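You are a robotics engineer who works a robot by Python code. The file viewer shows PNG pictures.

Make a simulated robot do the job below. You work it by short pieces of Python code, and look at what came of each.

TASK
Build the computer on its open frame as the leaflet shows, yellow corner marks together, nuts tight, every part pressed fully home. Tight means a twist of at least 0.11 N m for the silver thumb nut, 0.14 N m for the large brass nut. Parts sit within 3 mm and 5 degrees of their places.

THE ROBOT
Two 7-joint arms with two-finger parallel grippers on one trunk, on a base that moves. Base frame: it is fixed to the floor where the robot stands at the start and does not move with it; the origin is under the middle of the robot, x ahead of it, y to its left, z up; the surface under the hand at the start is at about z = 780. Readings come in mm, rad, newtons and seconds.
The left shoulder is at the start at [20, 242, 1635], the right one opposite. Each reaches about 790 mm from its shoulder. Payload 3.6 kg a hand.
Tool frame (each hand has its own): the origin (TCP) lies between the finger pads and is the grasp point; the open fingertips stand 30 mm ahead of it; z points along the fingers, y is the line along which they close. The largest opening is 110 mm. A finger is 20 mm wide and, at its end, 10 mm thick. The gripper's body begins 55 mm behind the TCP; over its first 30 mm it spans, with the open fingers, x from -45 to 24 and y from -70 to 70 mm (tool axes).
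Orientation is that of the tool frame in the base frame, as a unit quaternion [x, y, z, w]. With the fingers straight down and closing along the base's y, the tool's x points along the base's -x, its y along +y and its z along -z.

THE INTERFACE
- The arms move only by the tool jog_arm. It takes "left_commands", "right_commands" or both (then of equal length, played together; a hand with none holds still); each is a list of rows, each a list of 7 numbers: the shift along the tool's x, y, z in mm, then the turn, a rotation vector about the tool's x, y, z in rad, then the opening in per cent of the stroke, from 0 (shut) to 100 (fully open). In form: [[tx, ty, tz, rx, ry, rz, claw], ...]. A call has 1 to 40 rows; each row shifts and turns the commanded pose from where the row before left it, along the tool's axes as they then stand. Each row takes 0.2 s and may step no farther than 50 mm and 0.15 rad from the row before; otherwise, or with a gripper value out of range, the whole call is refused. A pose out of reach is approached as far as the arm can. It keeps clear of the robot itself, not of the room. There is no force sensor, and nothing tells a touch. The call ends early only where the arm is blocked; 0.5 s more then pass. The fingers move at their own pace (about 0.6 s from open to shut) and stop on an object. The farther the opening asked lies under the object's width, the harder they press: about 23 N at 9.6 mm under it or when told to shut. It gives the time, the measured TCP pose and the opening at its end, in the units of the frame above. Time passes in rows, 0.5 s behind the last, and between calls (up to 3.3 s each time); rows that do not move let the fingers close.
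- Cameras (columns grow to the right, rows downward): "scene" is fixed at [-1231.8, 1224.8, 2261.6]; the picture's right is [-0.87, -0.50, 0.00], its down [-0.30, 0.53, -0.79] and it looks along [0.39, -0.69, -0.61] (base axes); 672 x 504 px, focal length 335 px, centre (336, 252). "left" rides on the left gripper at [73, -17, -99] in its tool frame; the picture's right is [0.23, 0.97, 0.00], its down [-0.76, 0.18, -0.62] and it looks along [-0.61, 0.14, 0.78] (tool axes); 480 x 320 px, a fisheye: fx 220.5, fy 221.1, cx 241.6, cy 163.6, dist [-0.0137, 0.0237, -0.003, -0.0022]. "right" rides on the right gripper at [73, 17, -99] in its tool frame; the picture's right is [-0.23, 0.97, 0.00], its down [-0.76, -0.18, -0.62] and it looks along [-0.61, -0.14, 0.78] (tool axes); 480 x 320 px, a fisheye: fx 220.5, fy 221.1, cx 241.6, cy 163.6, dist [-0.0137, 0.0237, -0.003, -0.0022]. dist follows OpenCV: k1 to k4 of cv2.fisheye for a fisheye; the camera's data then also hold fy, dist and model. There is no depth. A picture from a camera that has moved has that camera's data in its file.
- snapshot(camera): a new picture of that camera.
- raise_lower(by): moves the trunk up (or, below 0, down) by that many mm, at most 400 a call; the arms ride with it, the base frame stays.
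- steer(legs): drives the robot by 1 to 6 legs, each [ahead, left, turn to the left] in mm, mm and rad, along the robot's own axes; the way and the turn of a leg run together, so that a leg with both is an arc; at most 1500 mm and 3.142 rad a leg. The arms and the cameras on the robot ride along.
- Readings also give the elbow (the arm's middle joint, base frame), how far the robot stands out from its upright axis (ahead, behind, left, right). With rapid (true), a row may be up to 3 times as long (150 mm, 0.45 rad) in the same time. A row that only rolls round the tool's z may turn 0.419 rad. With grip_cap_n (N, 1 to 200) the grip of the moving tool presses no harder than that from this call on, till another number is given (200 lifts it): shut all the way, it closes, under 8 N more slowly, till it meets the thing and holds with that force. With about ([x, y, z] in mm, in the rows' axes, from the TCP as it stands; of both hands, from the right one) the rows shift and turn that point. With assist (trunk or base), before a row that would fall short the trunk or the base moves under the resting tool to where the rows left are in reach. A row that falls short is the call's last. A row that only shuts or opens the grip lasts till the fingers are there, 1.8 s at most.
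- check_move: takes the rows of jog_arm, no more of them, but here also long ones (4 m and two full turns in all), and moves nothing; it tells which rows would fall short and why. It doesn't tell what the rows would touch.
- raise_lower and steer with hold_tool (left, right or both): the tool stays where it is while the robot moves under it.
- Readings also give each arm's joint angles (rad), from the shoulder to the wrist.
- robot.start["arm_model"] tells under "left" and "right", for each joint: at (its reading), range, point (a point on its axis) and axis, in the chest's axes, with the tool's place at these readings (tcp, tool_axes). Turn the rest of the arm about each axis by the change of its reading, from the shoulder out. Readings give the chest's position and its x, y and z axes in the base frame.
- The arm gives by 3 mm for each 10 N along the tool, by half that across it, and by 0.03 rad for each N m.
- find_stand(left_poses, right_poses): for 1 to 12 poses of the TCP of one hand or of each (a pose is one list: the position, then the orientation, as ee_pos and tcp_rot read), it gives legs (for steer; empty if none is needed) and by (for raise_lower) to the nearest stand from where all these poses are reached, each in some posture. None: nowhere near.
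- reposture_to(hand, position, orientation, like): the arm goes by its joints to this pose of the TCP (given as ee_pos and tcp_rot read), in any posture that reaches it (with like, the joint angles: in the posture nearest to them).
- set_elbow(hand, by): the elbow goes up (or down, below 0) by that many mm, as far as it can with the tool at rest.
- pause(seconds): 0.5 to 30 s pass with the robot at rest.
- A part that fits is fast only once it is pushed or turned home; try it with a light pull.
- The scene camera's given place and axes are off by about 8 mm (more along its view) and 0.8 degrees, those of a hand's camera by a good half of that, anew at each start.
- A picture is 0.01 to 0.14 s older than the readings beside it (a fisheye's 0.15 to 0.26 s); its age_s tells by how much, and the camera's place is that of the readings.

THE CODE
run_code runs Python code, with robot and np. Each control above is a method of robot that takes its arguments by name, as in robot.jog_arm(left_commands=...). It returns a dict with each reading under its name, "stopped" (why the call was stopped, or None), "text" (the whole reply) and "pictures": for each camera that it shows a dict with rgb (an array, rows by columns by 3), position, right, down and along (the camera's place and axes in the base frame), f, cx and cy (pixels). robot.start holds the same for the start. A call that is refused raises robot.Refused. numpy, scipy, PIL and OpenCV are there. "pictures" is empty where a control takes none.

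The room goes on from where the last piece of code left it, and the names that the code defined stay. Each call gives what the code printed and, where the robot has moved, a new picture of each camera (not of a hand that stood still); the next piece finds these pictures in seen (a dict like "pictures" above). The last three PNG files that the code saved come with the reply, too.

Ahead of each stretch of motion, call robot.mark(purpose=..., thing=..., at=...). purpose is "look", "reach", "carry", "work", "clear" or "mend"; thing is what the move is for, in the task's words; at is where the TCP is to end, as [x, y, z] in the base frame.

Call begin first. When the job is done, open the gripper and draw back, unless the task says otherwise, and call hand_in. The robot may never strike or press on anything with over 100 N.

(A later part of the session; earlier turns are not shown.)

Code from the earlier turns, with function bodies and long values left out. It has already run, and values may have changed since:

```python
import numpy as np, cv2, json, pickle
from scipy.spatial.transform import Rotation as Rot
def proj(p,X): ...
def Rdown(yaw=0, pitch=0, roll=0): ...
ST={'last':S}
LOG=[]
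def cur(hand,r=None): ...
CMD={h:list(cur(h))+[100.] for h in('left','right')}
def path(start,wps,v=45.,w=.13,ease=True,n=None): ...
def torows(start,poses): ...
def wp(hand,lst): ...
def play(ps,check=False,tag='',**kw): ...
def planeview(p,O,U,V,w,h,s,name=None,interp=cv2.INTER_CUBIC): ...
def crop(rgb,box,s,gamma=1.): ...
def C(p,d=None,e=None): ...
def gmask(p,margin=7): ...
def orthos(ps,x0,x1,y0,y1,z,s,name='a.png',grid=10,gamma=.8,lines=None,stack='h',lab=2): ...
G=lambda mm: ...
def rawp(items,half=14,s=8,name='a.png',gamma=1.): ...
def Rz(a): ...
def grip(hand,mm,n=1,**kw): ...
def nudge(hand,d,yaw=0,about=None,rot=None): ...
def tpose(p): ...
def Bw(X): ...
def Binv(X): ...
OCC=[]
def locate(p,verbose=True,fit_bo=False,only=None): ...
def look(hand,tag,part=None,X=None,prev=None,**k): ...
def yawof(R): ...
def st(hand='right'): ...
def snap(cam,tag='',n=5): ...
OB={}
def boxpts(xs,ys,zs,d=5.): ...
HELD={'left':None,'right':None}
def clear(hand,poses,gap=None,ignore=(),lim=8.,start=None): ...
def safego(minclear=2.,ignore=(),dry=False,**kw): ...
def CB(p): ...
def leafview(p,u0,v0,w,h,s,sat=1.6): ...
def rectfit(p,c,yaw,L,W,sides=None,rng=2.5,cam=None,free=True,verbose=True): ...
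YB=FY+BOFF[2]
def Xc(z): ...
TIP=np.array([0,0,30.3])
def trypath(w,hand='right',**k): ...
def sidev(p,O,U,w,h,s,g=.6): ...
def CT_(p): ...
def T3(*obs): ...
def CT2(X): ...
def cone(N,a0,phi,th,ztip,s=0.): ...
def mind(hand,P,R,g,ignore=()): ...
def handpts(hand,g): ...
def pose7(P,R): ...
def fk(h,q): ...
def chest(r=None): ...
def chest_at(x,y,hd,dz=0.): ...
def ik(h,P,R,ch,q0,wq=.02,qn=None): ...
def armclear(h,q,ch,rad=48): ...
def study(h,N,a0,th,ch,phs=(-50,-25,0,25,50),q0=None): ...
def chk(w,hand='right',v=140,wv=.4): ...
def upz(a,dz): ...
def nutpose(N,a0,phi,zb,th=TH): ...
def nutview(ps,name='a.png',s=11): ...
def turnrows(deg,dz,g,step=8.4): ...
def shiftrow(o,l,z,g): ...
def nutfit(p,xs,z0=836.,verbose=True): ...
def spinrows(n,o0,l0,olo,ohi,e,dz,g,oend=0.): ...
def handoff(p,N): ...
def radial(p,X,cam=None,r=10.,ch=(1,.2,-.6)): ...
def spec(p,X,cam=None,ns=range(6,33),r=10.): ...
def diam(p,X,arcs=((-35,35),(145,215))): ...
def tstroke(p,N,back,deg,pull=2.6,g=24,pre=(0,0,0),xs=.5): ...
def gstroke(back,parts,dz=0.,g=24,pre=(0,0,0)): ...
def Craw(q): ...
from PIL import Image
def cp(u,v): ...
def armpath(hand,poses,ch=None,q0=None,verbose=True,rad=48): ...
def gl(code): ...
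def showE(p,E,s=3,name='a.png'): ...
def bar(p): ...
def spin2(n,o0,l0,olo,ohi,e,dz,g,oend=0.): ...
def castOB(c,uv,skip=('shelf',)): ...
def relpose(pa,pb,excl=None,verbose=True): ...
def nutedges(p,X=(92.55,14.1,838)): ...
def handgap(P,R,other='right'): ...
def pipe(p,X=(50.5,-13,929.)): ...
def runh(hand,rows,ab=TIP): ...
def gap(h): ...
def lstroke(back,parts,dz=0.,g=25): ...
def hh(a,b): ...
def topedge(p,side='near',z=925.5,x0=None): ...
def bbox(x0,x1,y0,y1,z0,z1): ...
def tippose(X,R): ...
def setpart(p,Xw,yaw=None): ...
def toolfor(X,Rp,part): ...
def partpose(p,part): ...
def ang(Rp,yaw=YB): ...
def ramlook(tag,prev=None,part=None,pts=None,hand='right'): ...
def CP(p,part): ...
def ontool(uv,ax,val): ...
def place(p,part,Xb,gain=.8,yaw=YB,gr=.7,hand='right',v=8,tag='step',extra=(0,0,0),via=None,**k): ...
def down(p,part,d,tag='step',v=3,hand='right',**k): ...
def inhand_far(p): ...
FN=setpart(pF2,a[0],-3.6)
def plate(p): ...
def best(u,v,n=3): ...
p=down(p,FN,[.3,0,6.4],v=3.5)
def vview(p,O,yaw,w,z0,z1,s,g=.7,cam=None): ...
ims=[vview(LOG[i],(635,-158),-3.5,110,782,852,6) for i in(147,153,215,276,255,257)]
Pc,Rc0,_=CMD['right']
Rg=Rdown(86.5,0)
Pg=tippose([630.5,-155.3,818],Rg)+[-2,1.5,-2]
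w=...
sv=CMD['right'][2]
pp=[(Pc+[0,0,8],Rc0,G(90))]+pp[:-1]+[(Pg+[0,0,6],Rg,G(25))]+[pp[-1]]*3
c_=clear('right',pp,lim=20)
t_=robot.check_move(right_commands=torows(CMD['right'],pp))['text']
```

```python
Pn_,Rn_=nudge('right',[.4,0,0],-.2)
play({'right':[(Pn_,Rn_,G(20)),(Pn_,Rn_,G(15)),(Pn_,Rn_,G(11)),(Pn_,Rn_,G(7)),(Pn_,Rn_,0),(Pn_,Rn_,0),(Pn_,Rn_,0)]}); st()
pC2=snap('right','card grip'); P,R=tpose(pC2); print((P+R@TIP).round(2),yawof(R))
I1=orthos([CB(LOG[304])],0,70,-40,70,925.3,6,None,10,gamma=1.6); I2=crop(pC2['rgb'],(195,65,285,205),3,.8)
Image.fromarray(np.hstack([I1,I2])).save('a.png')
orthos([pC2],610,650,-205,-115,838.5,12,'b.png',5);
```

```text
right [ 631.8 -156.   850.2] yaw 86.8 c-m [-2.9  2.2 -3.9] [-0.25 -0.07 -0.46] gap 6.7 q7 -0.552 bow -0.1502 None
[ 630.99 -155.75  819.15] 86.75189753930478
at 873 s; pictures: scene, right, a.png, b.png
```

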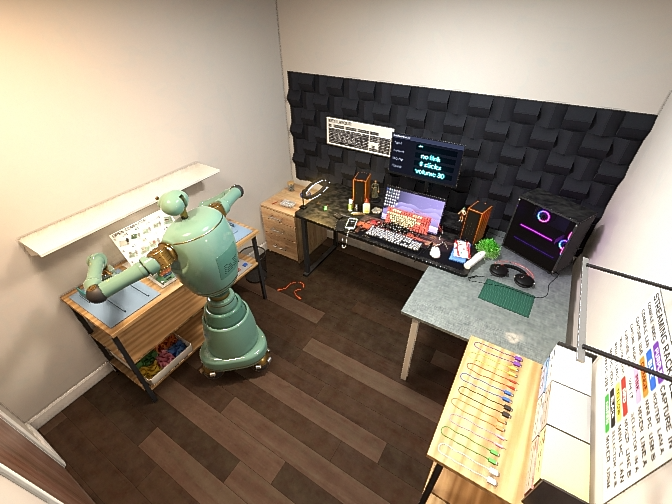

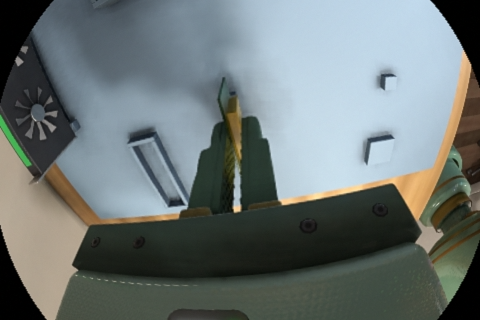

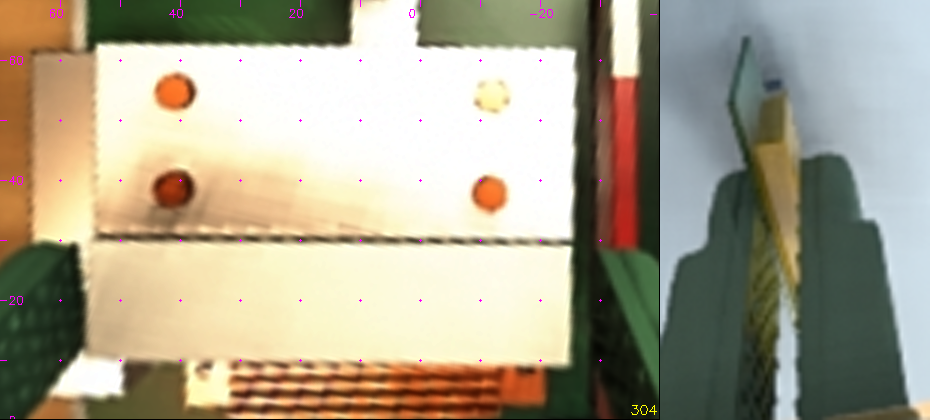

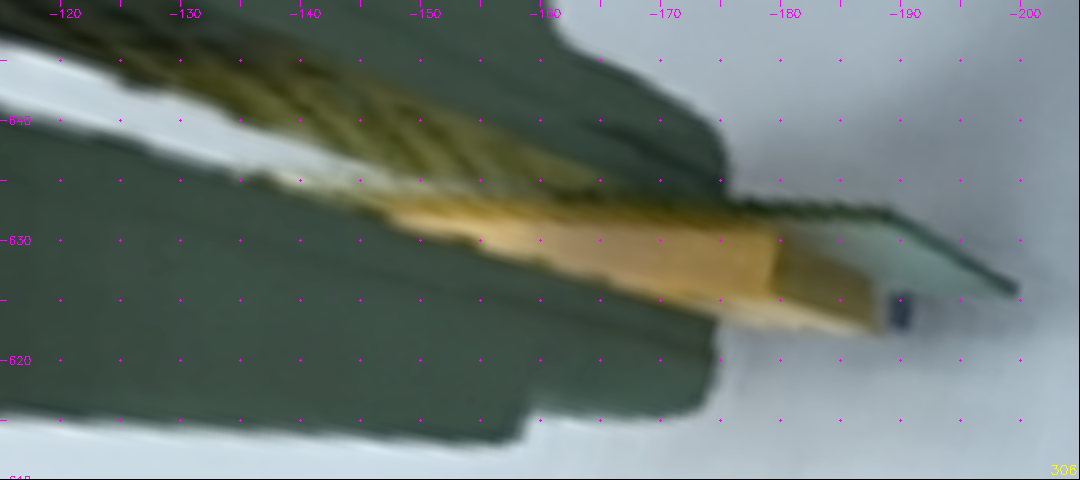

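```python
ims=[vview(LOG[i],(x_,-158),-3.5,76,784,804,9,g=.6) for i,x_ in((147,632.7),(153,632.7),(148,632.7),(152,632.7),(215,634.2),(276,634.2),(277,634.2),(216,634.2))]
Image.fromarray(np.vstack([np.hstack(ims[i:i+2]) for i in(0,2,4,6)])).save('a.png')
def bestpic(X,n=6,ids=None):
    out=[]
    for q_ in LOG[(ids or 31):]:
        if 'e' not in q_ or q_['cam']!='right': continue
        c=C(q_); uv=proj(c,X)
        if not(25<uv[0]<455 and 25<uv[1]<295) or gmask(q_,10)[int(uv[1]),int(uv[0])]: continue
        d=c['position']-X; out.append((round(np.linalg.norm(d)*np.linalg.norm(d)/d[2]),q_['id'],CB(q_)['position'].round().tolist()))
    return sorted(out)[:n]
b1=bestpic(Bw(np.array([-93.5,52,814.7]))); b2=bestpic(Bw(np.array([-59.5,20,814.7]))); print(b1,b2)
im=orthos([CB(LOG[a[1]]) for a in b1[:6]],-103,-84,30,75,814.7,14,None,5,gamma=.45,lab=1); w_=im.shape[1]//3
Image.fromarray(np.vstack([im[:,:w_],im[:,w_:2*w_],im[:,2*w_:]])).save('b.png')
```

```text
[(135, 76, [-128.0, 31.0, 936.0]), (211, 105, [-49.0, -42.0, 935.0]), (211, 112, [-49.0, -42.0, 936.0]), (211, 113, [-48.0, -42.0, 935.0]), (211, 114, [-48.0, -42.0, 935.0]), (211, 115, [-49.0, -42.0, 935.0])] [(153, 116, [-49.0, -42.0, 935.0]), (154, 105, [-49.0, -42.0, 935.0]), (154, 113, [-48.0, -42.0, 935.0]), (154, 114, [-48.0, -42.0, 935.0]), (154, 115, [-49.0, -42.0, 935.0]), (154, 120, [-48.0, -42.0, 935.0])]
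at 873 s; pictures: a.png, b.png
```

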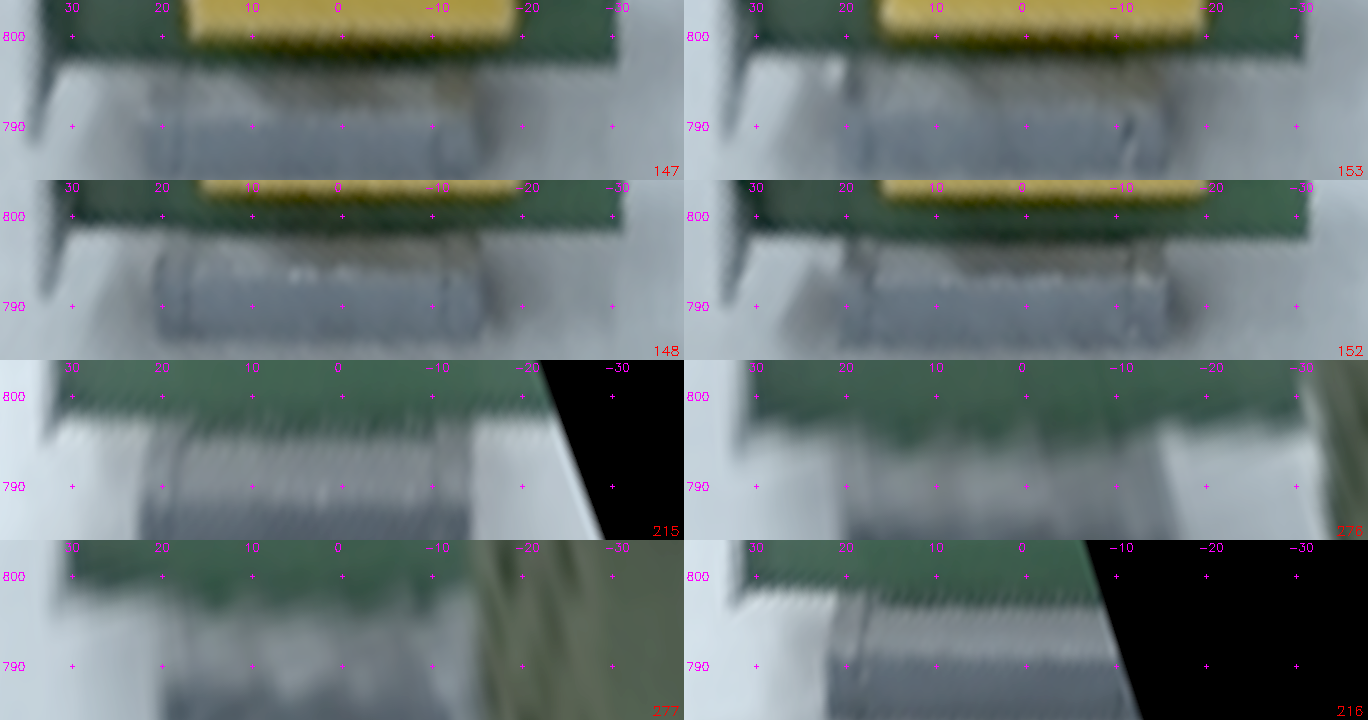

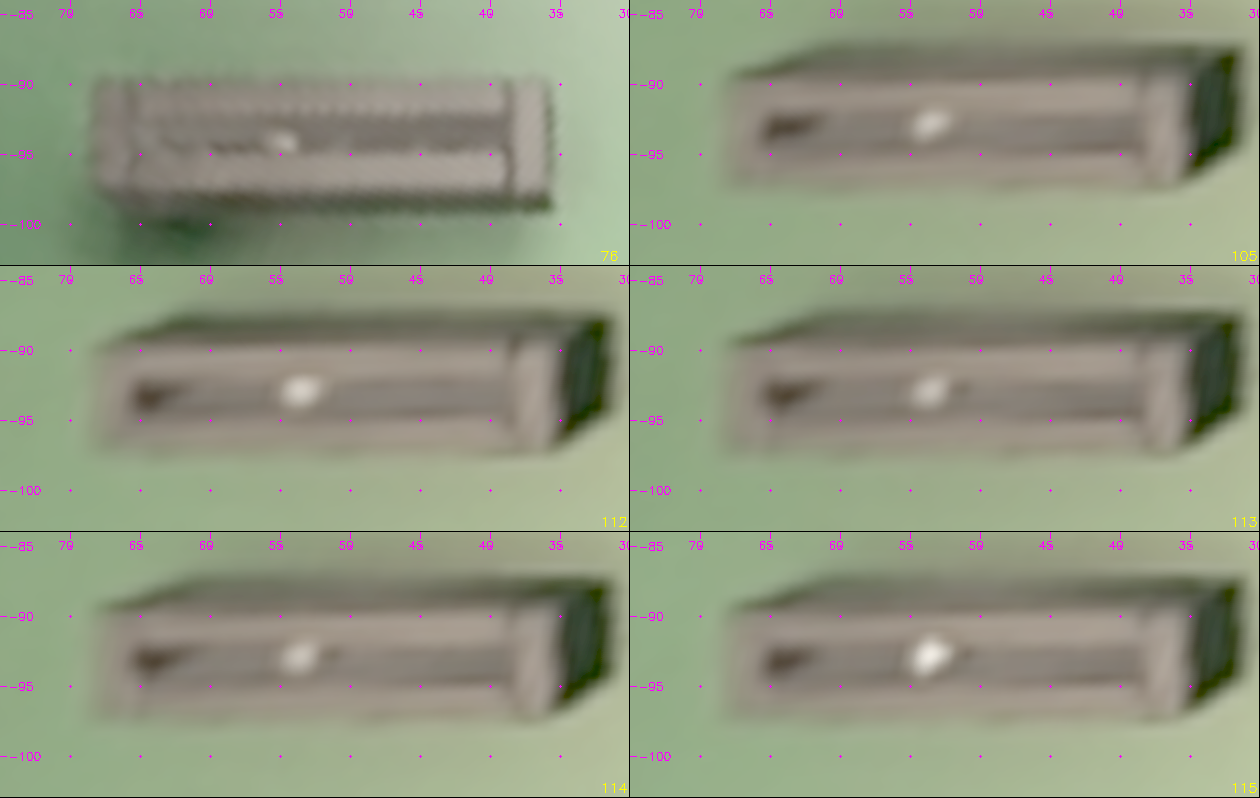

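```python
PY=[YB+90]
def ang(Rp,yaw=None): return np.degrees(Rz(YB).T@Rot.from_matrix(Rp@Rz(PY[0]).T).as_rotvec()).round(2)
CD=setpart(pC2,[634.0,-155.85,838.5],86.5); print(CD[0].round(2),CD[1].round(3)); CD[0][1]=-3.0
pts_=np.vstack([boxpts((-33.3,28.5),(-.8,.8),(-41,0),4),boxpts((-13,13),(-.8,.8),(-50.7,-41),4),boxpts((-22,14),(0,7),(-33,-7),4),boxpts((28,29.5),(-2,9),(-42,6),4)])
HELD['right']=pts_@CD[1].T+CD[0]; cardOB=OB.pop('card')
rawp([[(pC2,tpose(pC2)[0]+tpose(pC2)[1]@(CD[0]+CD[1]@[-25,0,-15]),[(np.array([[0,0,0],[-33.3,0,0],[-33.3,0,-40.8],[-13,0,-40.8]])@CD[1].T+CD[0])@tpose(pC2)[1].T+tpose(pC2)[0]])]],30,12,'a.png',.7)
Pc,Rc0,_=CMD['right']
Ph_,Rh_=toolfor(Bw(np.array([-93.5,52,874.])),Rz(PY[0]),CD); Ph_=Ph_+[-1,2,-3.3]
w=[(Pc+[0,0,25],Rc0,0),(np.array([615,-40,955.]),Rh_),(np.array([600,70,972.]),Rh_),(np.array([562,180,972.]),Rh_),(Ph_+[8,-35,35],Rh_),(Ph_+[0,0,8],Rh_),(Ph_,Rh_)]
pp=path(CMD['right'],wp('right',w),42,.13); armpath('right',pp,verbose=False); clear('right',pp,lim=20); chk(w,'right',42,.13); print(Ph_)
```

```text
[-0.14 -2.98 10.95] [[-1.     0.    -0.003]
 [ 0.     1.     0.   ]
 [ 0.003  0.    -1.   ]]
arm min (4, 30, 'shelf')
right clearance <20: {('held', 'table'): (9.1, 0), ('held', 'psu'): (18.1, 7), ('held', 'x1'): (5.3, 18), ('held', 'board'): (13.1, 18), ('held', 'fixnut1'): (14.4, 18)} of 19 rows
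every row is in reach
[483.153 359.578 881.65 ]
at 873 s; pictures: scene, a.png
```

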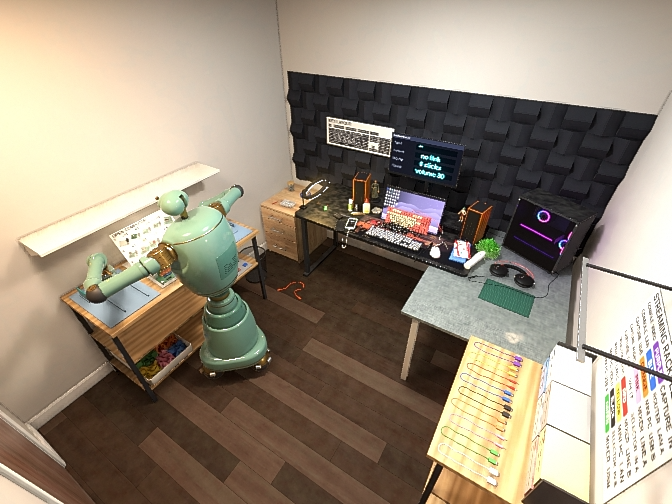

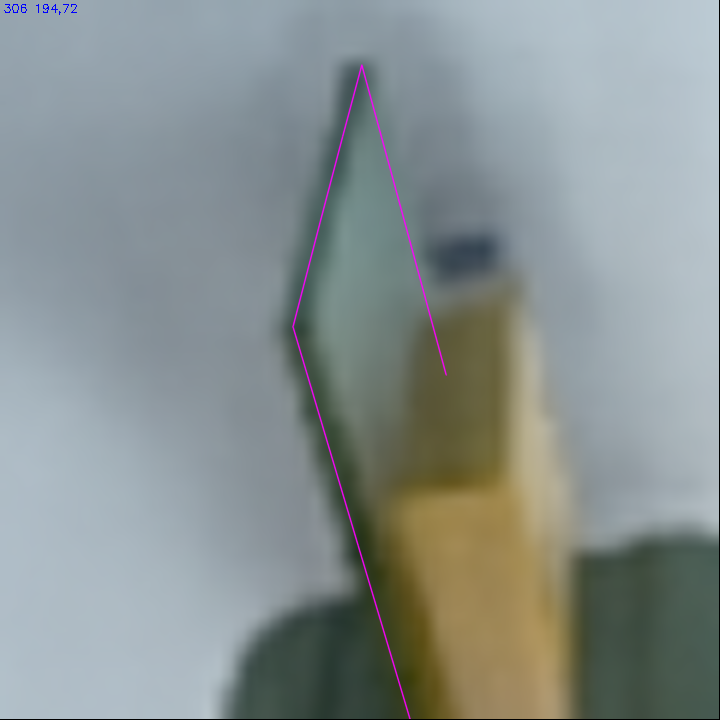

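```python
robot.mark(purpose='carry',thing='small card',at=[float(a) for a in Ph_])
ok=safego(right=w,v=42,w=.13,minclear=4,hold=3); st()
def partlines(p,part,Ls): 
    X,Rp=partpose(p,part); return [np.array(L,float)@Rp.T+X for L in Ls]
CL=[[[0,0,0],[-33.3,0,0],[-33.3,0,-40.8],[-25,0,-40.8]]]
if ok:
    p=ramlook('card over',part=CD); im,d=showE(p,locate(p)); im.save('a.png')
    rawp([[(q_,partlines(q_,CD,[[[-25,0,-15]]])[0][0],partlines(q_,CD,CL)) for q_ in(pC2,p)]],30,11,'b.png',.7)
```

```text
right clearance <8: {('held', 'x1'): (5.3, 18)} of 19 rows
every row is in reach
right [483.1 357.8 884.8] yaw 83.8 c-m [ 0.1  1.8 -3.2] [-0.2   0.08 -0.28] gap 6.7 q7 1.098 bow -0.1509 None
loc 307 n 80 med 0.23 e [-0.1   0.45  0.03] [0.03 0.02 0.02] sd [0.24 0.24 0.34]
307 part [-94.93  53.07 874.63] ang [ 0.26 -0.09  0.3 ] cmd-true [ 0.3  0.8 -3.9] gap 6.7
loc 307 n 81 med 0.23 e [-0.1   0.45  0.03] [0.03 0.02 0.02] sd [0.24 0.24 0.34]
at 877 s; pictures: scene, right, a.png, b.png
```

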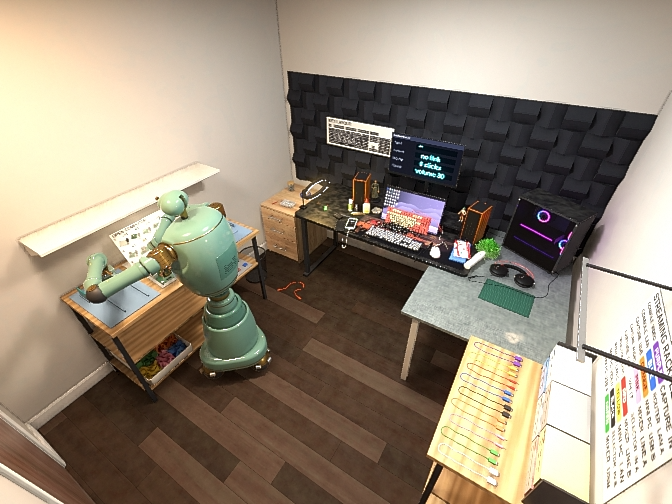

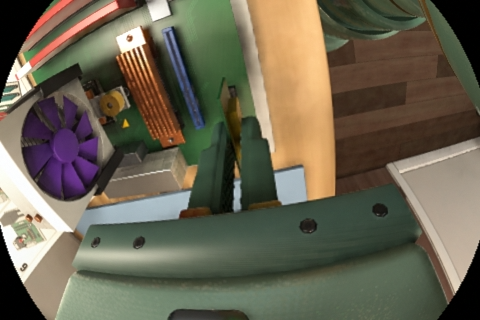

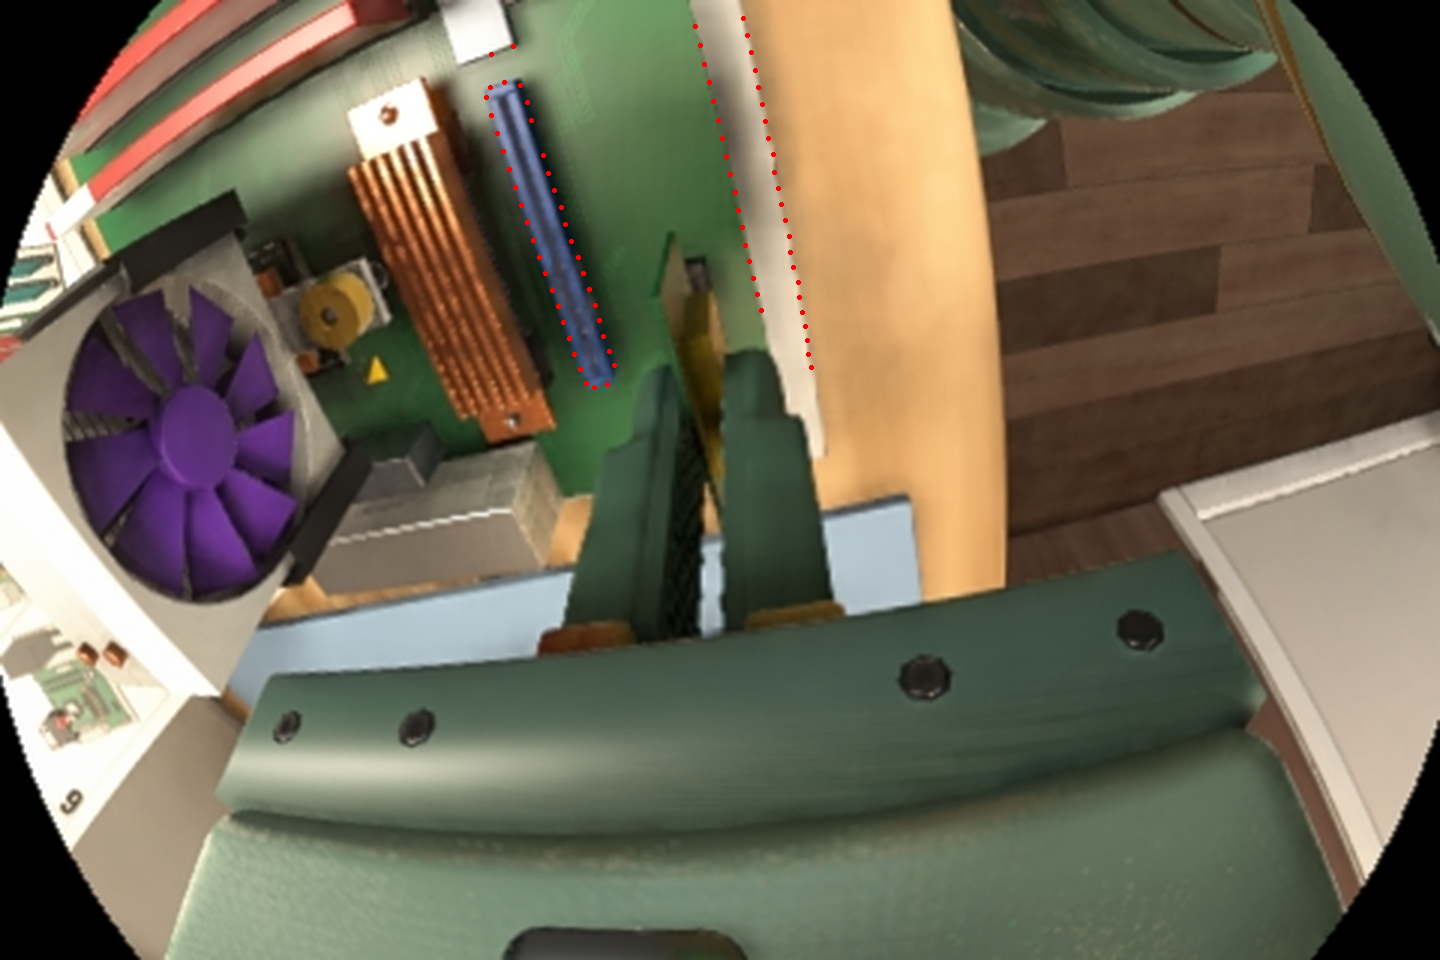

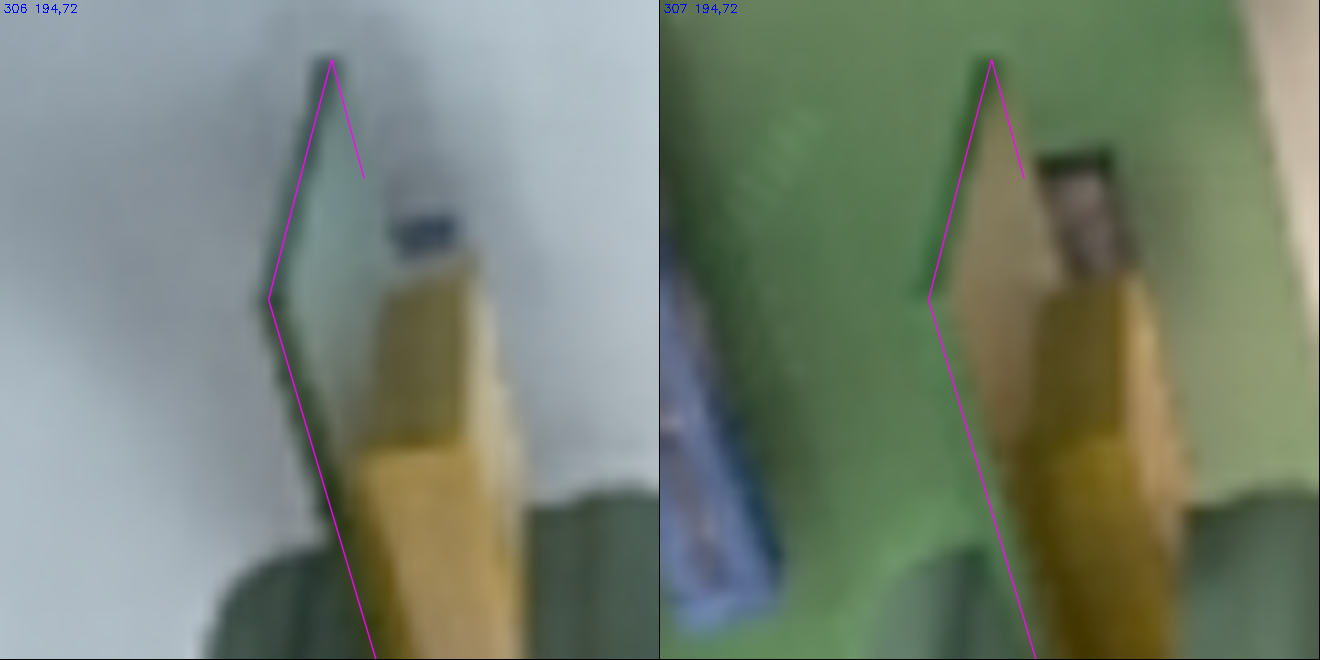

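```python
def tabpos(p,part,X): 
    Xp,Rp=partpose(p,part); t=Binv(Xp+Rp@np.array(X,float)); print('   tab',t.round(2)); return t
TB=[0,-.3,-50.7]
def placetab(p,part,T,Xb,z,gain=.9,hand='right',**k):
    X,Rp=partpose(p,part); off=Binv(X)-Binv(X+Rz(PY[0])@np.array(T,float)); return place(p,part,[Xb[0]+off[0],Xb[1]+off[1],z],gain,yaw=PY[0],hand=hand,**k)
p=placetab(p,CD,TB,[-93.5,52.0],867.3,v=4); t=tabpos(p,CD,TB)
```

```text
308 part [-93.95  51.91 866.36] ang [ 0.28 -0.05 -0.15] cmd-true [ 0.4  1.1 -3. ] gap 6.7
   tab [-93.6   52.15 815.66]
at 878 s; pictures: scene, right
```

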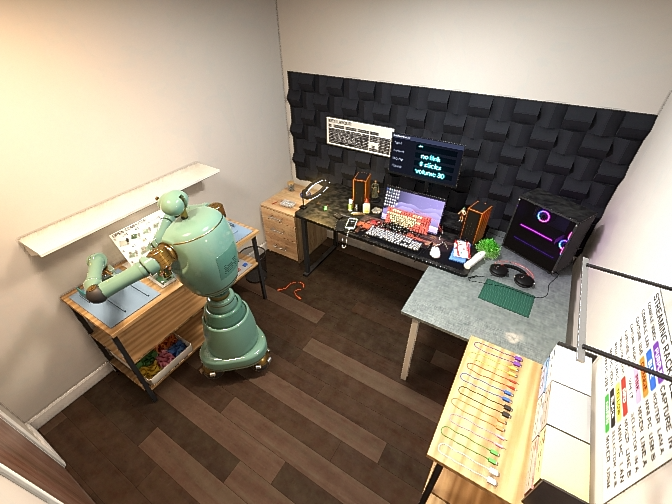

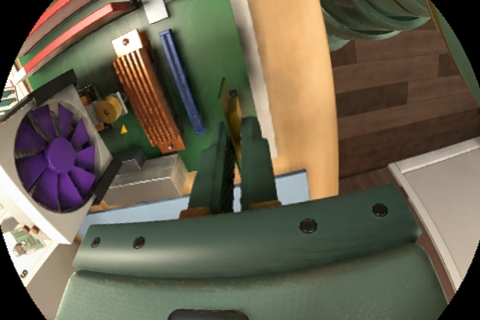

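```python
robot.mark(purpose='work',thing='small card',at=[float(a) for a in cur('right')[0]-[0,0,9]])
p=down(p,CD,[0,0,-5.5],v=2.2); t=tabpos(p,CD,TB)
```

```text
309 part [-93.71  51.43 863.19] ang [ 0.08  0.15 -0.14] cmd-true [ 0.2  1.5 -5.3] gap 6.7
   tab [-93.54  51.5  812.49]
at 879 s; pictures: scene
```

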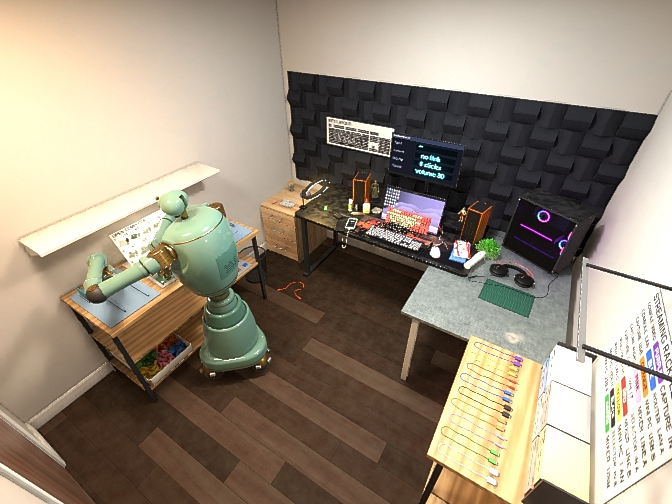

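```python
p=down(p,CD,[0,-.3,-4],v=2); t=tabpos(p,CD,TB)
if t[2]<811.3: p=down(p,CD,[0,0,-4],v=2); t=tabpos(p,CD,TB)
```

```text
310 part [-93.83  51.48 861.  ] ang [ 0.01  0.1  -0.02] cmd-true [ 0.2  1.2 -7.1] gap 6.7
   tab [-93.61  51.49 810.29]
311 part [-93.74  51.49 857.28] ang [ 0.03  0.07 -0.01] cmd-true [ 0.2  1.2 -7.4] gap 6.7
   tab [-93.5   51.52 806.58]
at 881 s; pictures: scene, right
```

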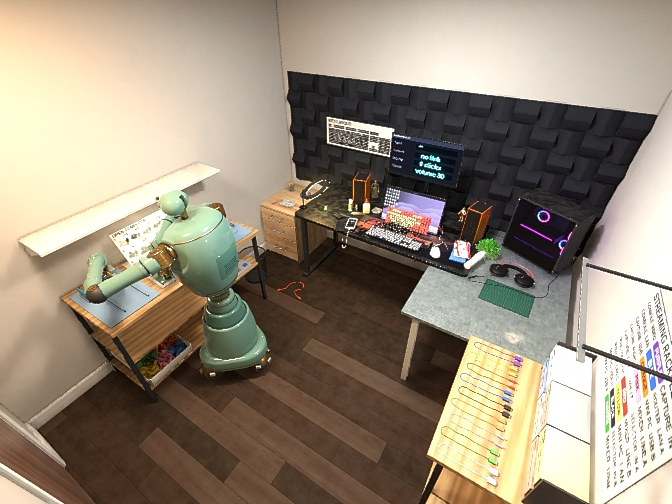

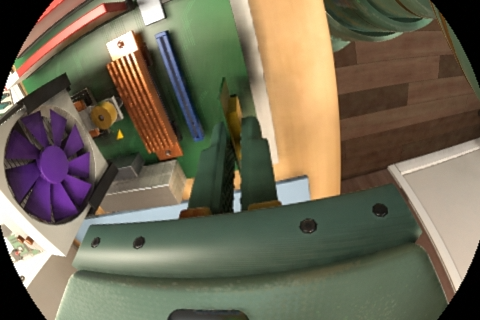

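```python
p=down(p,CD,[0,0,-4.7],v=2.4); t=tabpos(p,CD,TB)
p=down(p,CD,[0,0,9.4],v=3.2); t=tabpos(p,CD,TB)
```

```text
312 part [-93.79  51.53 857.35] ang [ 0.11 -0.06 -0.11] cmd-true [  0.2   1.1 -12.2] gap 6.7
   tab [-93.43  51.62 806.65]
313 part [-93.68  51.46 857.37] ang [-0.    0.15 -0.03] cmd-true [ 0.1  1.2 -2.8] gap 6.7
   tab [-93.52  51.45 806.67]
at 883 s; pictures: scene
```

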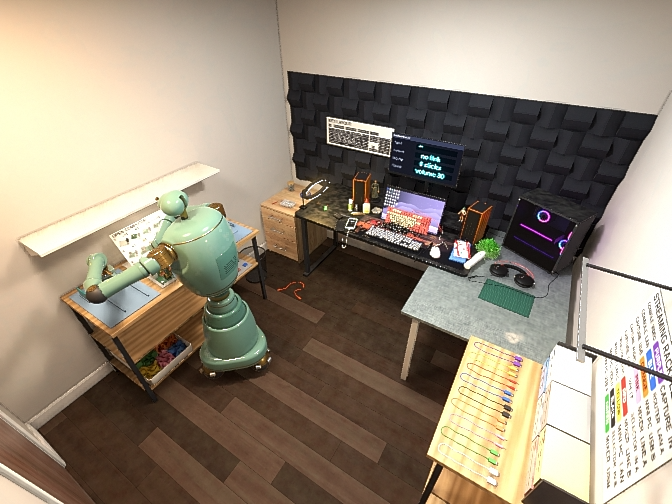

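```python
print([(i,C(LOG[i])['position'].round().tolist()) for i in(133,137,191,215,216,276,305,220)])
ims=[vview(LOG[i],(784,-262),-3.5,180,780,872,4,g=.5) for i in(137,191,215,305,220,276)]
Image.fromarray(np.vstack([np.hstack(ims[i:i+2]) for i in(0,2,4)])).save('a.png')
im=orthos([LOG[i] for i in(191,215,216,276,305,220)],770,812,-350,-175,854,4,None,10,gamma=.6); w_=im.shape[1]//3
Image.fromarray(np.vstack([im[:,:w_],im[:,w_:2*w_],im[:,2*w_:]])).save('b.png')
```

```text
[(133, [659.0, -285.0, 946.0]), (137, [656.0, -283.0, 961.0]), (191, [470.0, -326.0, 978.0]), (215, [746.0, -179.0, 982.0]), (216, [743.0, -176.0, 939.0]), (276, [757.0, -135.0, 998.0]), (305, [607.0, -227.0, 946.0]), (220, [673.0, 100.0, 1073.0])]
at 883 s; pictures: a.png, b.png
```

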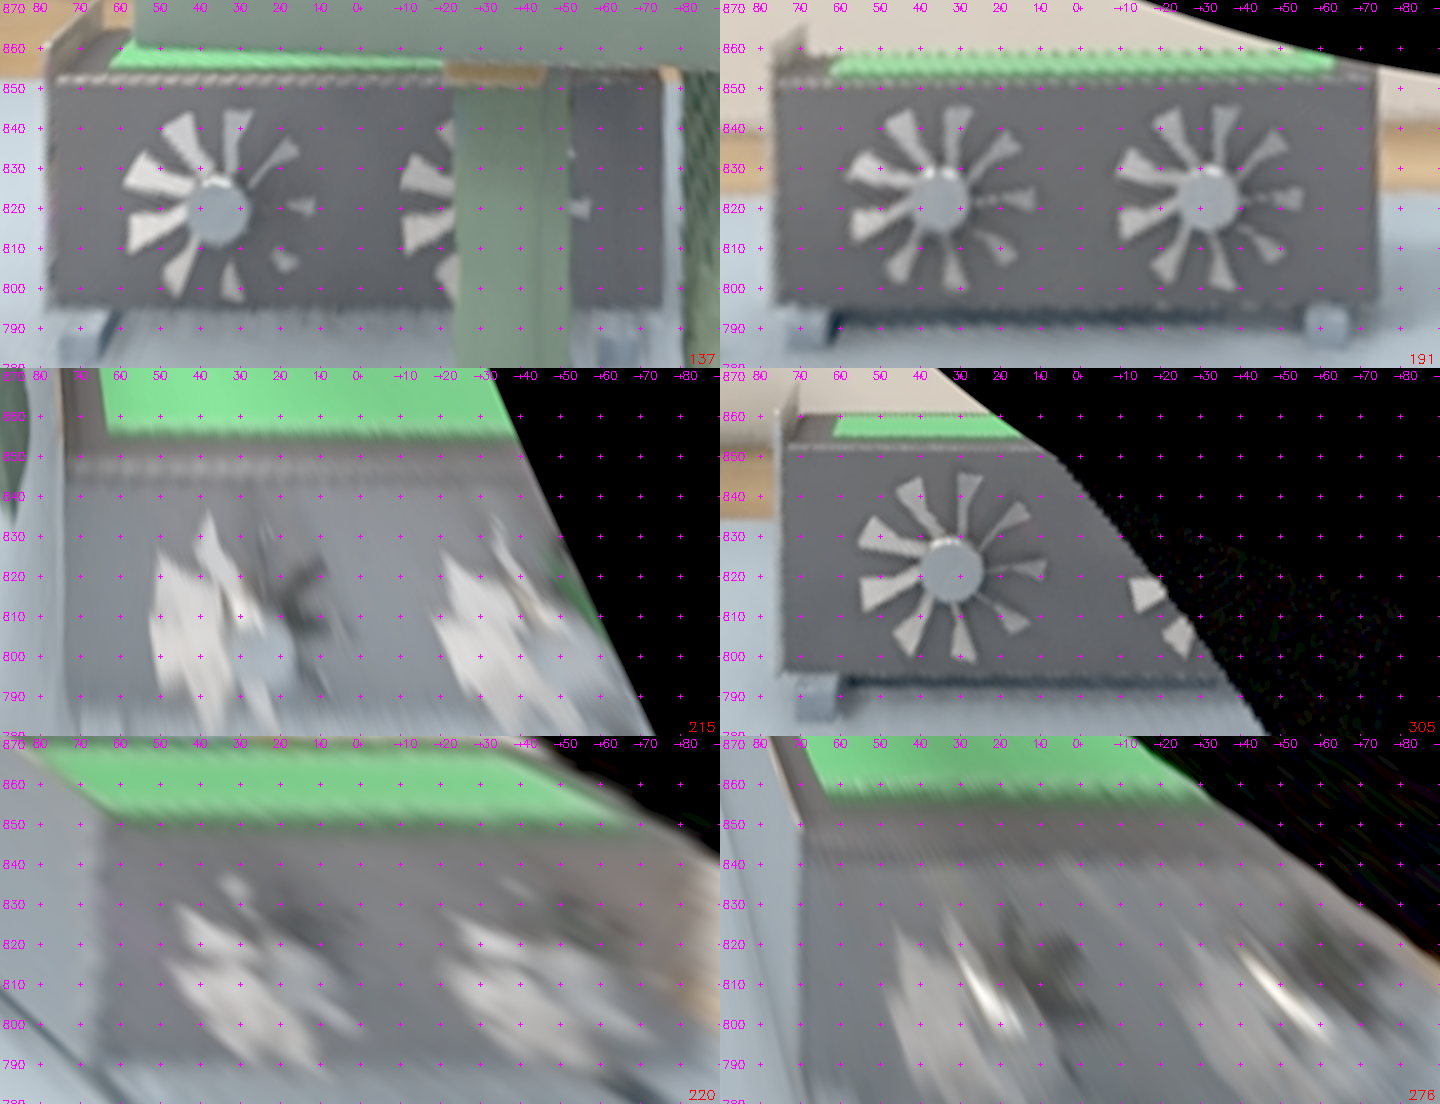

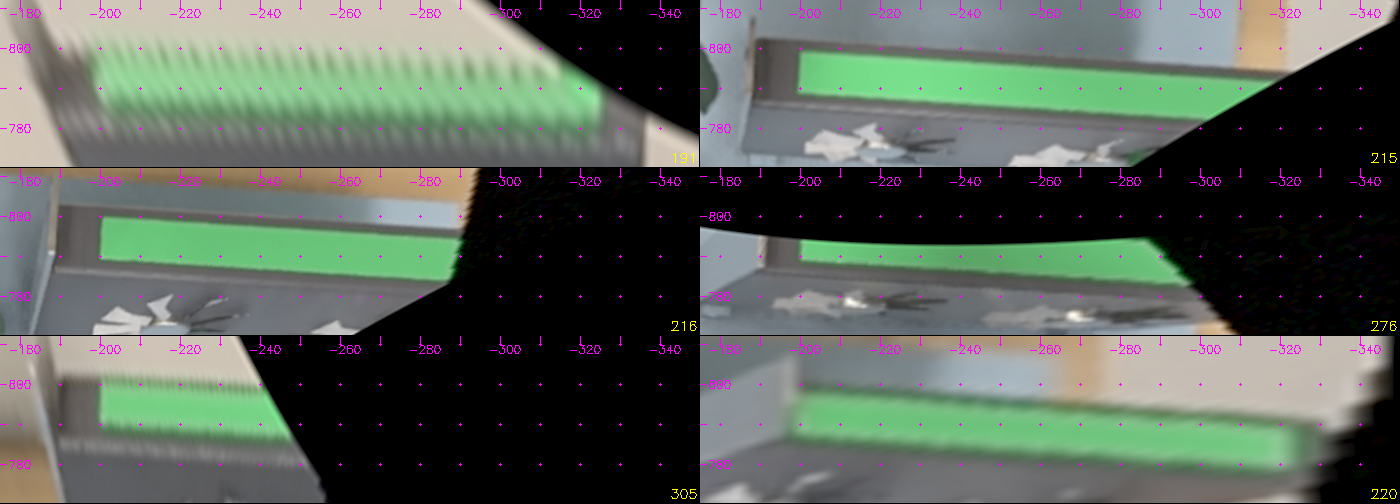

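```python
ims=[vview(LOG[i],(789,-262.5),-3.5,170,778,806,8,g=.55) for i in(191,192,193,152,305)]
Image.fromarray(np.vstack(ims)).save('a.png')
print(best(345,275,8))
ims=[leafview(LOG[i],275,225,125,90,5.6,1.3) for i in(190,235,246,233)]
Image.fromarray(np.vstack([np.hstack(ims[:2]),np.hstack(ims[2:])])).save('b.png')
```

```text
[(np.float64(0.72), 18), (np.float64(0.71), 190), (np.float64(0.71), 187), (np.float64(0.71), 183), (np.float64(0.71), 181), (np.float64(0.69), 27), (np.float64(0.69), 26), (np.float64(0.69), 25)]
at 883 s; pictures: a.png, b.png
```

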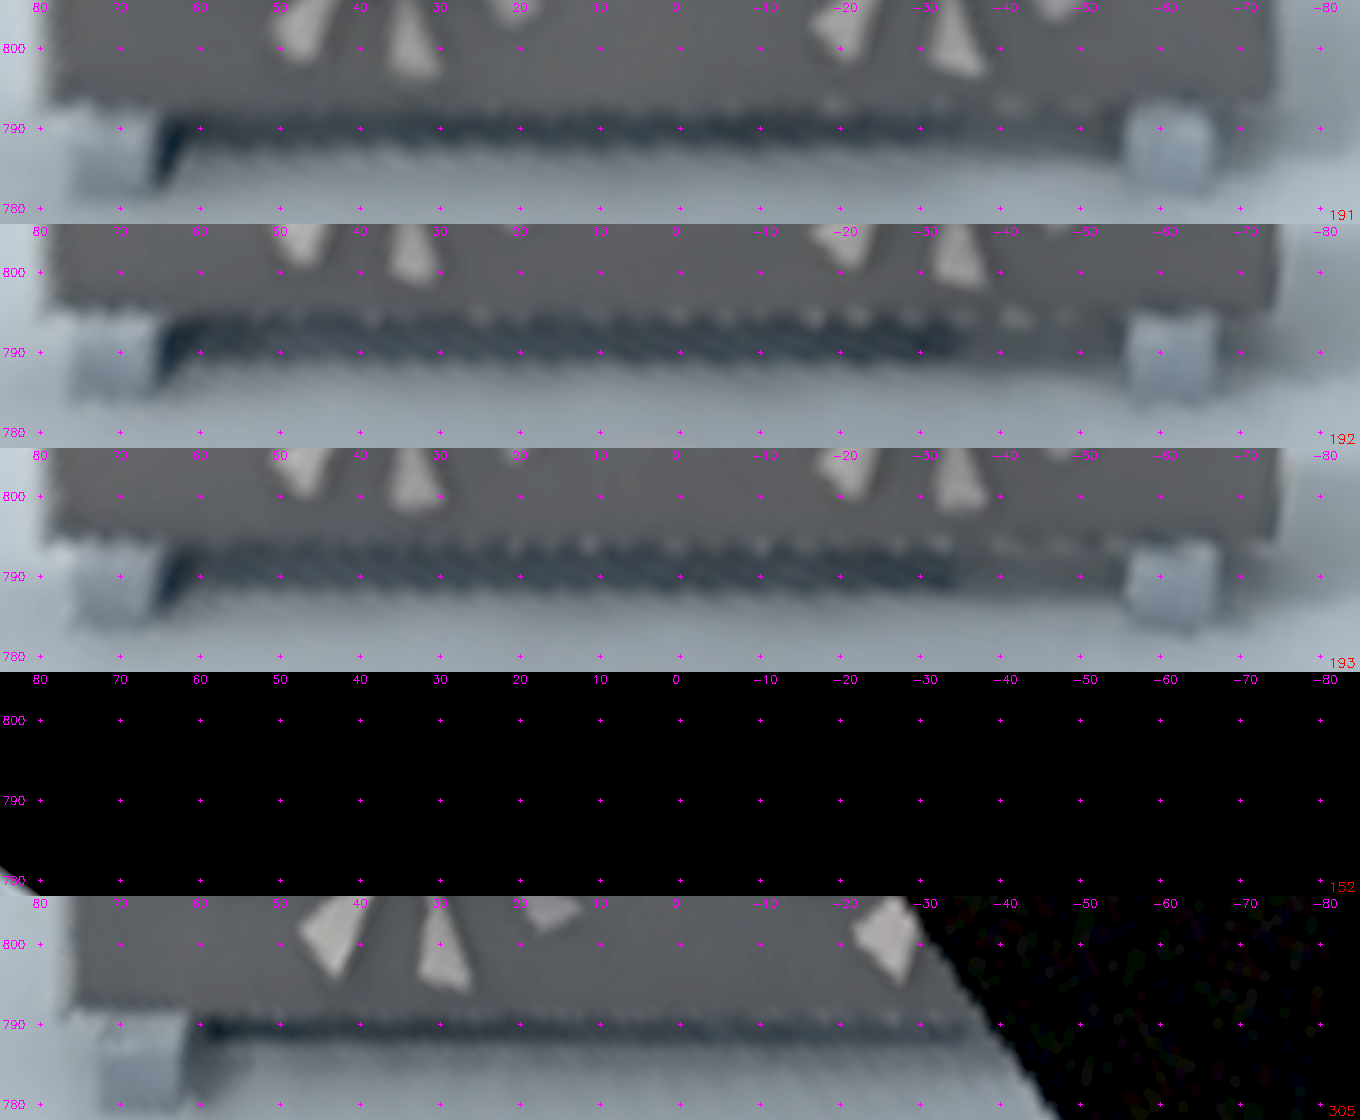

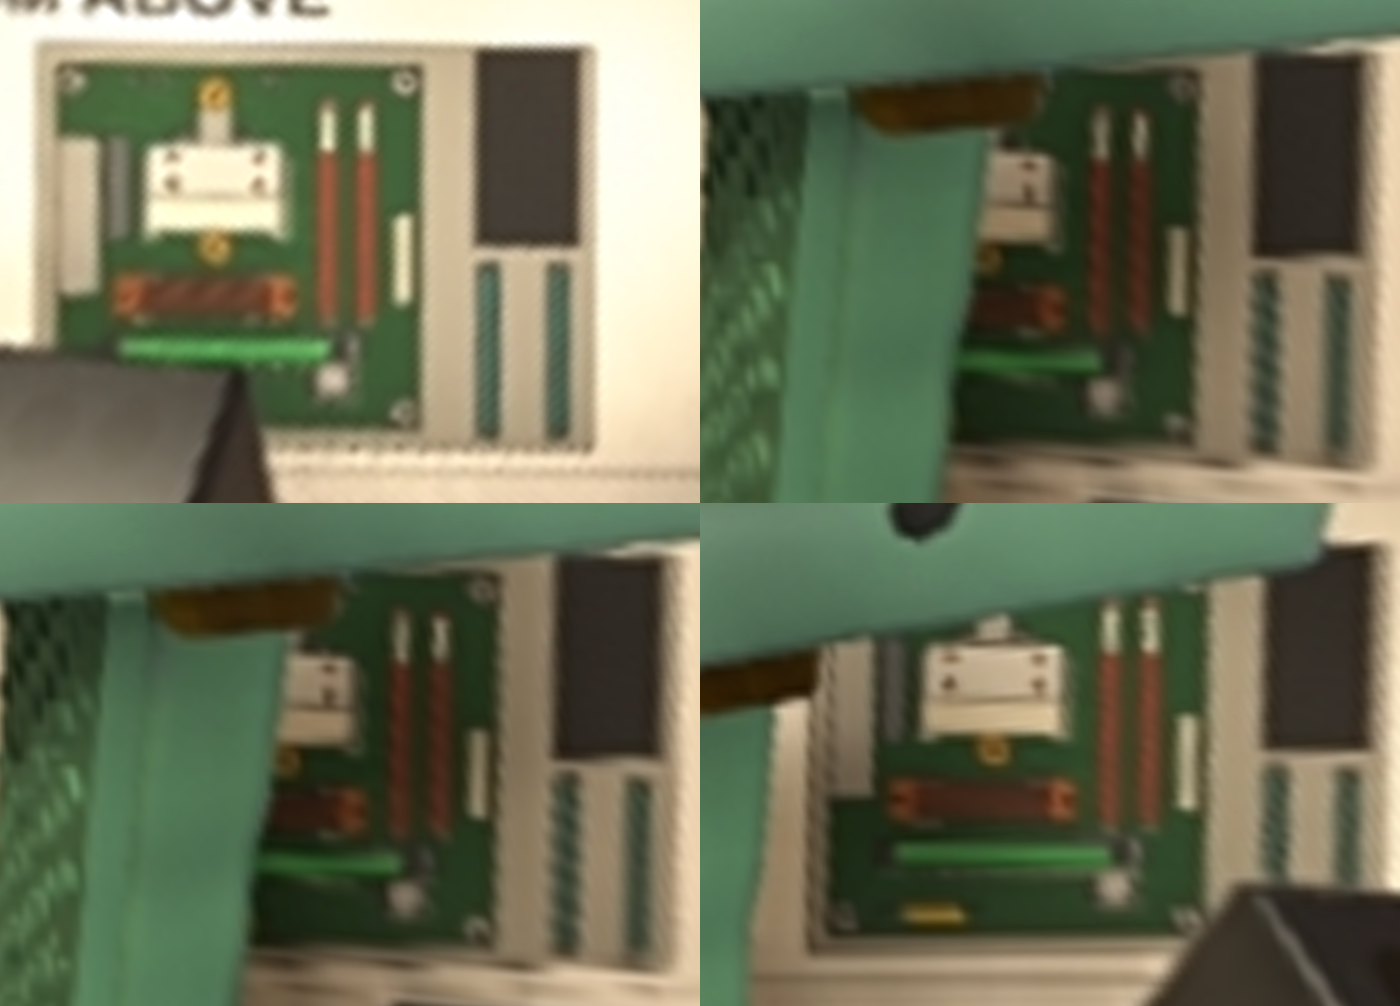

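```python
HELD['right']=None
OB['cardS']=bbox(-103,-92,18,81.5,807,864); OCC.append(('B',[-103,-92,18,82,807,864,311]))
OB['gpu']=dict(c=np.array([789.8,-262.5,825.5]),h=np.array([8,75,28.3]),R=Rz(-3.5))
Pc,Rc0,_=CMD['right']
Rg=Rdown(86.5,0); Pg=tippose([790.5,-250.5,839],Rg)+[-2,1.5,-2]
w=[(Pc+[0,0,38],Rc0,G(18)),(np.array([555,190,945.]),Rc0,G(24)),(np.array([605,40,945.]),Rg,G(30)),(np.array([720,-170,915.]),Rg,G(32)),(Pg+[-4,3,32],Rg,G(32)),(Pg,Rg,G(32))]
sv=CMD['right'][2]; CMD['right'][2]=G(18); pp=path(CMD['right'],wp('right',w),42,.14); CMD['right'][2]=sv
pp=[(Pc+[0,0,10],Rc0,G(18))]+pp[:-1]+[(Pg+[0,0,5],Rg,G(32))]+[pp[-1]]*3
o=armpath('right',pp); c_=clear('right',pp,lim=20); t_=robot.check_move(right_commands=torows(CMD['right'],pp))['text']; print(t_)
o=armpath('right',[(Pg+[0,0,25],Rg,0),(Pg+[-55,0,42],Rg,0)],q0=o[-1][5])
```

```text
(0, 52, 'shelf', np.float64(0.0), [597.0, 102.0, 1139.0], [1.62, 0.0, -1.86, 1.88, 1.85, -1.59, 1.1])
(3, 25, 'shelf', np.float64(0.0), [609.0, 25.0, 1172.0], [1.72, 0.25, -1.81, 2.09, 1.94, -1.63, 1.06])
(6, 37, 'shelf', np.float64(0.0), [588.0, -92.0, 1192.0], [1.8, 0.63, -1.81, 2.25, 1.99, -1.65, 0.83])
(9, 57, 'shelf', np.float64(0.0), [520.0, -197.0, 1190.0], [1.82, 1.04, -1.85, 2.28, 1.98, -1.66, 0.42])
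(12, 26, 'shelf', np.float64(0.0), [459.0, -246.0, 1182.0], [1.82, 1.29, -1.87, 2.08, 1.99, -1.65, -0.05])
(15, 23, 'shelf', np.float64(0.0), [446.0, -254.0, 1179.0], [1.81, 1.34, -1.89, 1.7, 2.03, -1.59, -0.5])
(18, 18, 'shelf', np.float64(0.0), [485.0, -229.0, 1173.0], [1.75, 1.19, -1.92, 1.17, 2.15, -1.52, -0.93])
(21, 35, 'shelf', np.float64(0.0), [520.0, -196.0, 1152.0], [1.63, 1.03, -1.96, 0.81, 2.28, -1.43, -1.19])
(23, 35, 'shelf', np.float64(0.0), [520.0, -196.0, 1152.0], [1.63, 1.03, -1.96, 0.81, 2.28, -1.43, -1.19])
arm min (19, 16, 'shelf')
right clearance <20: {('finger', 'cardS'): (3.7, 1), ('finger', 'gpubr'): (18.0, 18), ('finger', 'gpu'): (5.2, 20)} of 24 rows
every row is in reach
(0, 20, 'shelf', np.float64(0.0), [514.0, -203.0, 1163.0], [1.69, 1.06, -1.94, 0.86, 2.26, -1.5, -1.14])
(1, 23, 'shelf', np.float64(0.0), [454.0, -249.0, 1174.0], [1.76, 1.31, -1.9, 1.25, 2.13, -1.54, -0.95])
(1, 23, 'shelf', np.float64(0.0), [454.0, -249.0, 1174.0], [1.76, 1.31, -1.9, 1.25, 2.13, -1.54, -0.95])
arm min (0, 20, 'shelf')
at 883 s; pictures: scene
```

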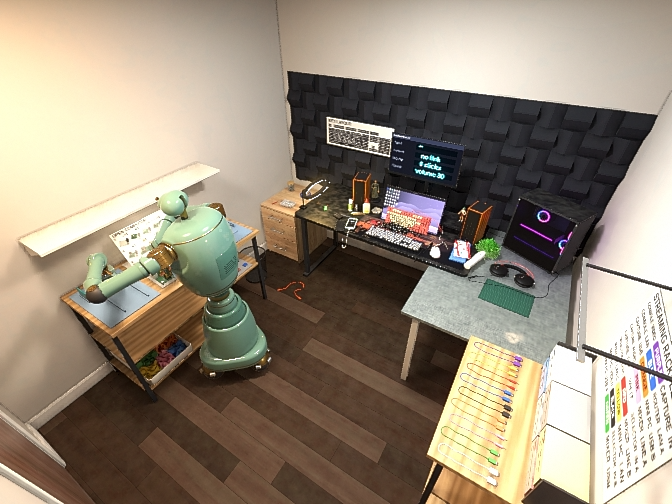

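```python
w=[(Pc+[0,0,38],Rc0,G(18)),(np.array([555,190,945.]),Rc0,G(24)),(np.array([605,40,945.]),Rg,G(30)),(np.array([715,-175,903.]),Rg,G(32)),(Pg+[-3,3,29],Rg,G(32)),(Pg,Rg,G(32))]
robot.mark(purpose='clear',thing='small card',at=[float(a) for a in Pc+[0,0,38]]); grip('right',18,2)
pp=path(CMD['right'],wp('right',w),40,.14); pp=[(Pc+[0,0,10],Rc0,G(18))]+pp[:-1]+[(Pg+[0,0,5],Rg,G(32))]+[pp[-1]]*3
o=armpath('right',pp,verbose=False); c_=clear('right',pp,lim=20)
robot.mark(purpose='reach',thing='graphics card',at=[float(a) for a in Pg])
if c_>3: play({'right':pp}); st(); print(ST['last']['right_elbow'])
pG=snap('right','gpu low'); P,R=tpose(pG); print((P+R@TIP).round(2),yawof(R))
Image.fromarray(pG['rgb']).resize((1440,960),Image.LANCZOS).save('a.png')
orthos([pG],770,812,-350,-175,853.7,8,'b.png',5,gamma=.6);
```

```text
arm min (20, 18, 'shelf')
right clearance <20: {('finger', 'cardS'): (3.7, 1), ('finger', 'gpubr'): (16.6, 19), ('finger', 'gpu'): (5.3, 21)} of 25 rows
right [ 790.  -249.9  869.6] yaw 86.8 c-m [-1.5  0.9 -2.3] [-0.23  0.41 -0.26] gap 31.3 q7 -1.157 bow -0.1507 None
[513.2, -197.7, 1137.8]
[ 790.45 -249.31  839.96] 86.7559228144872
at 889 s; pictures: scene, right, a.png, b.png
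```

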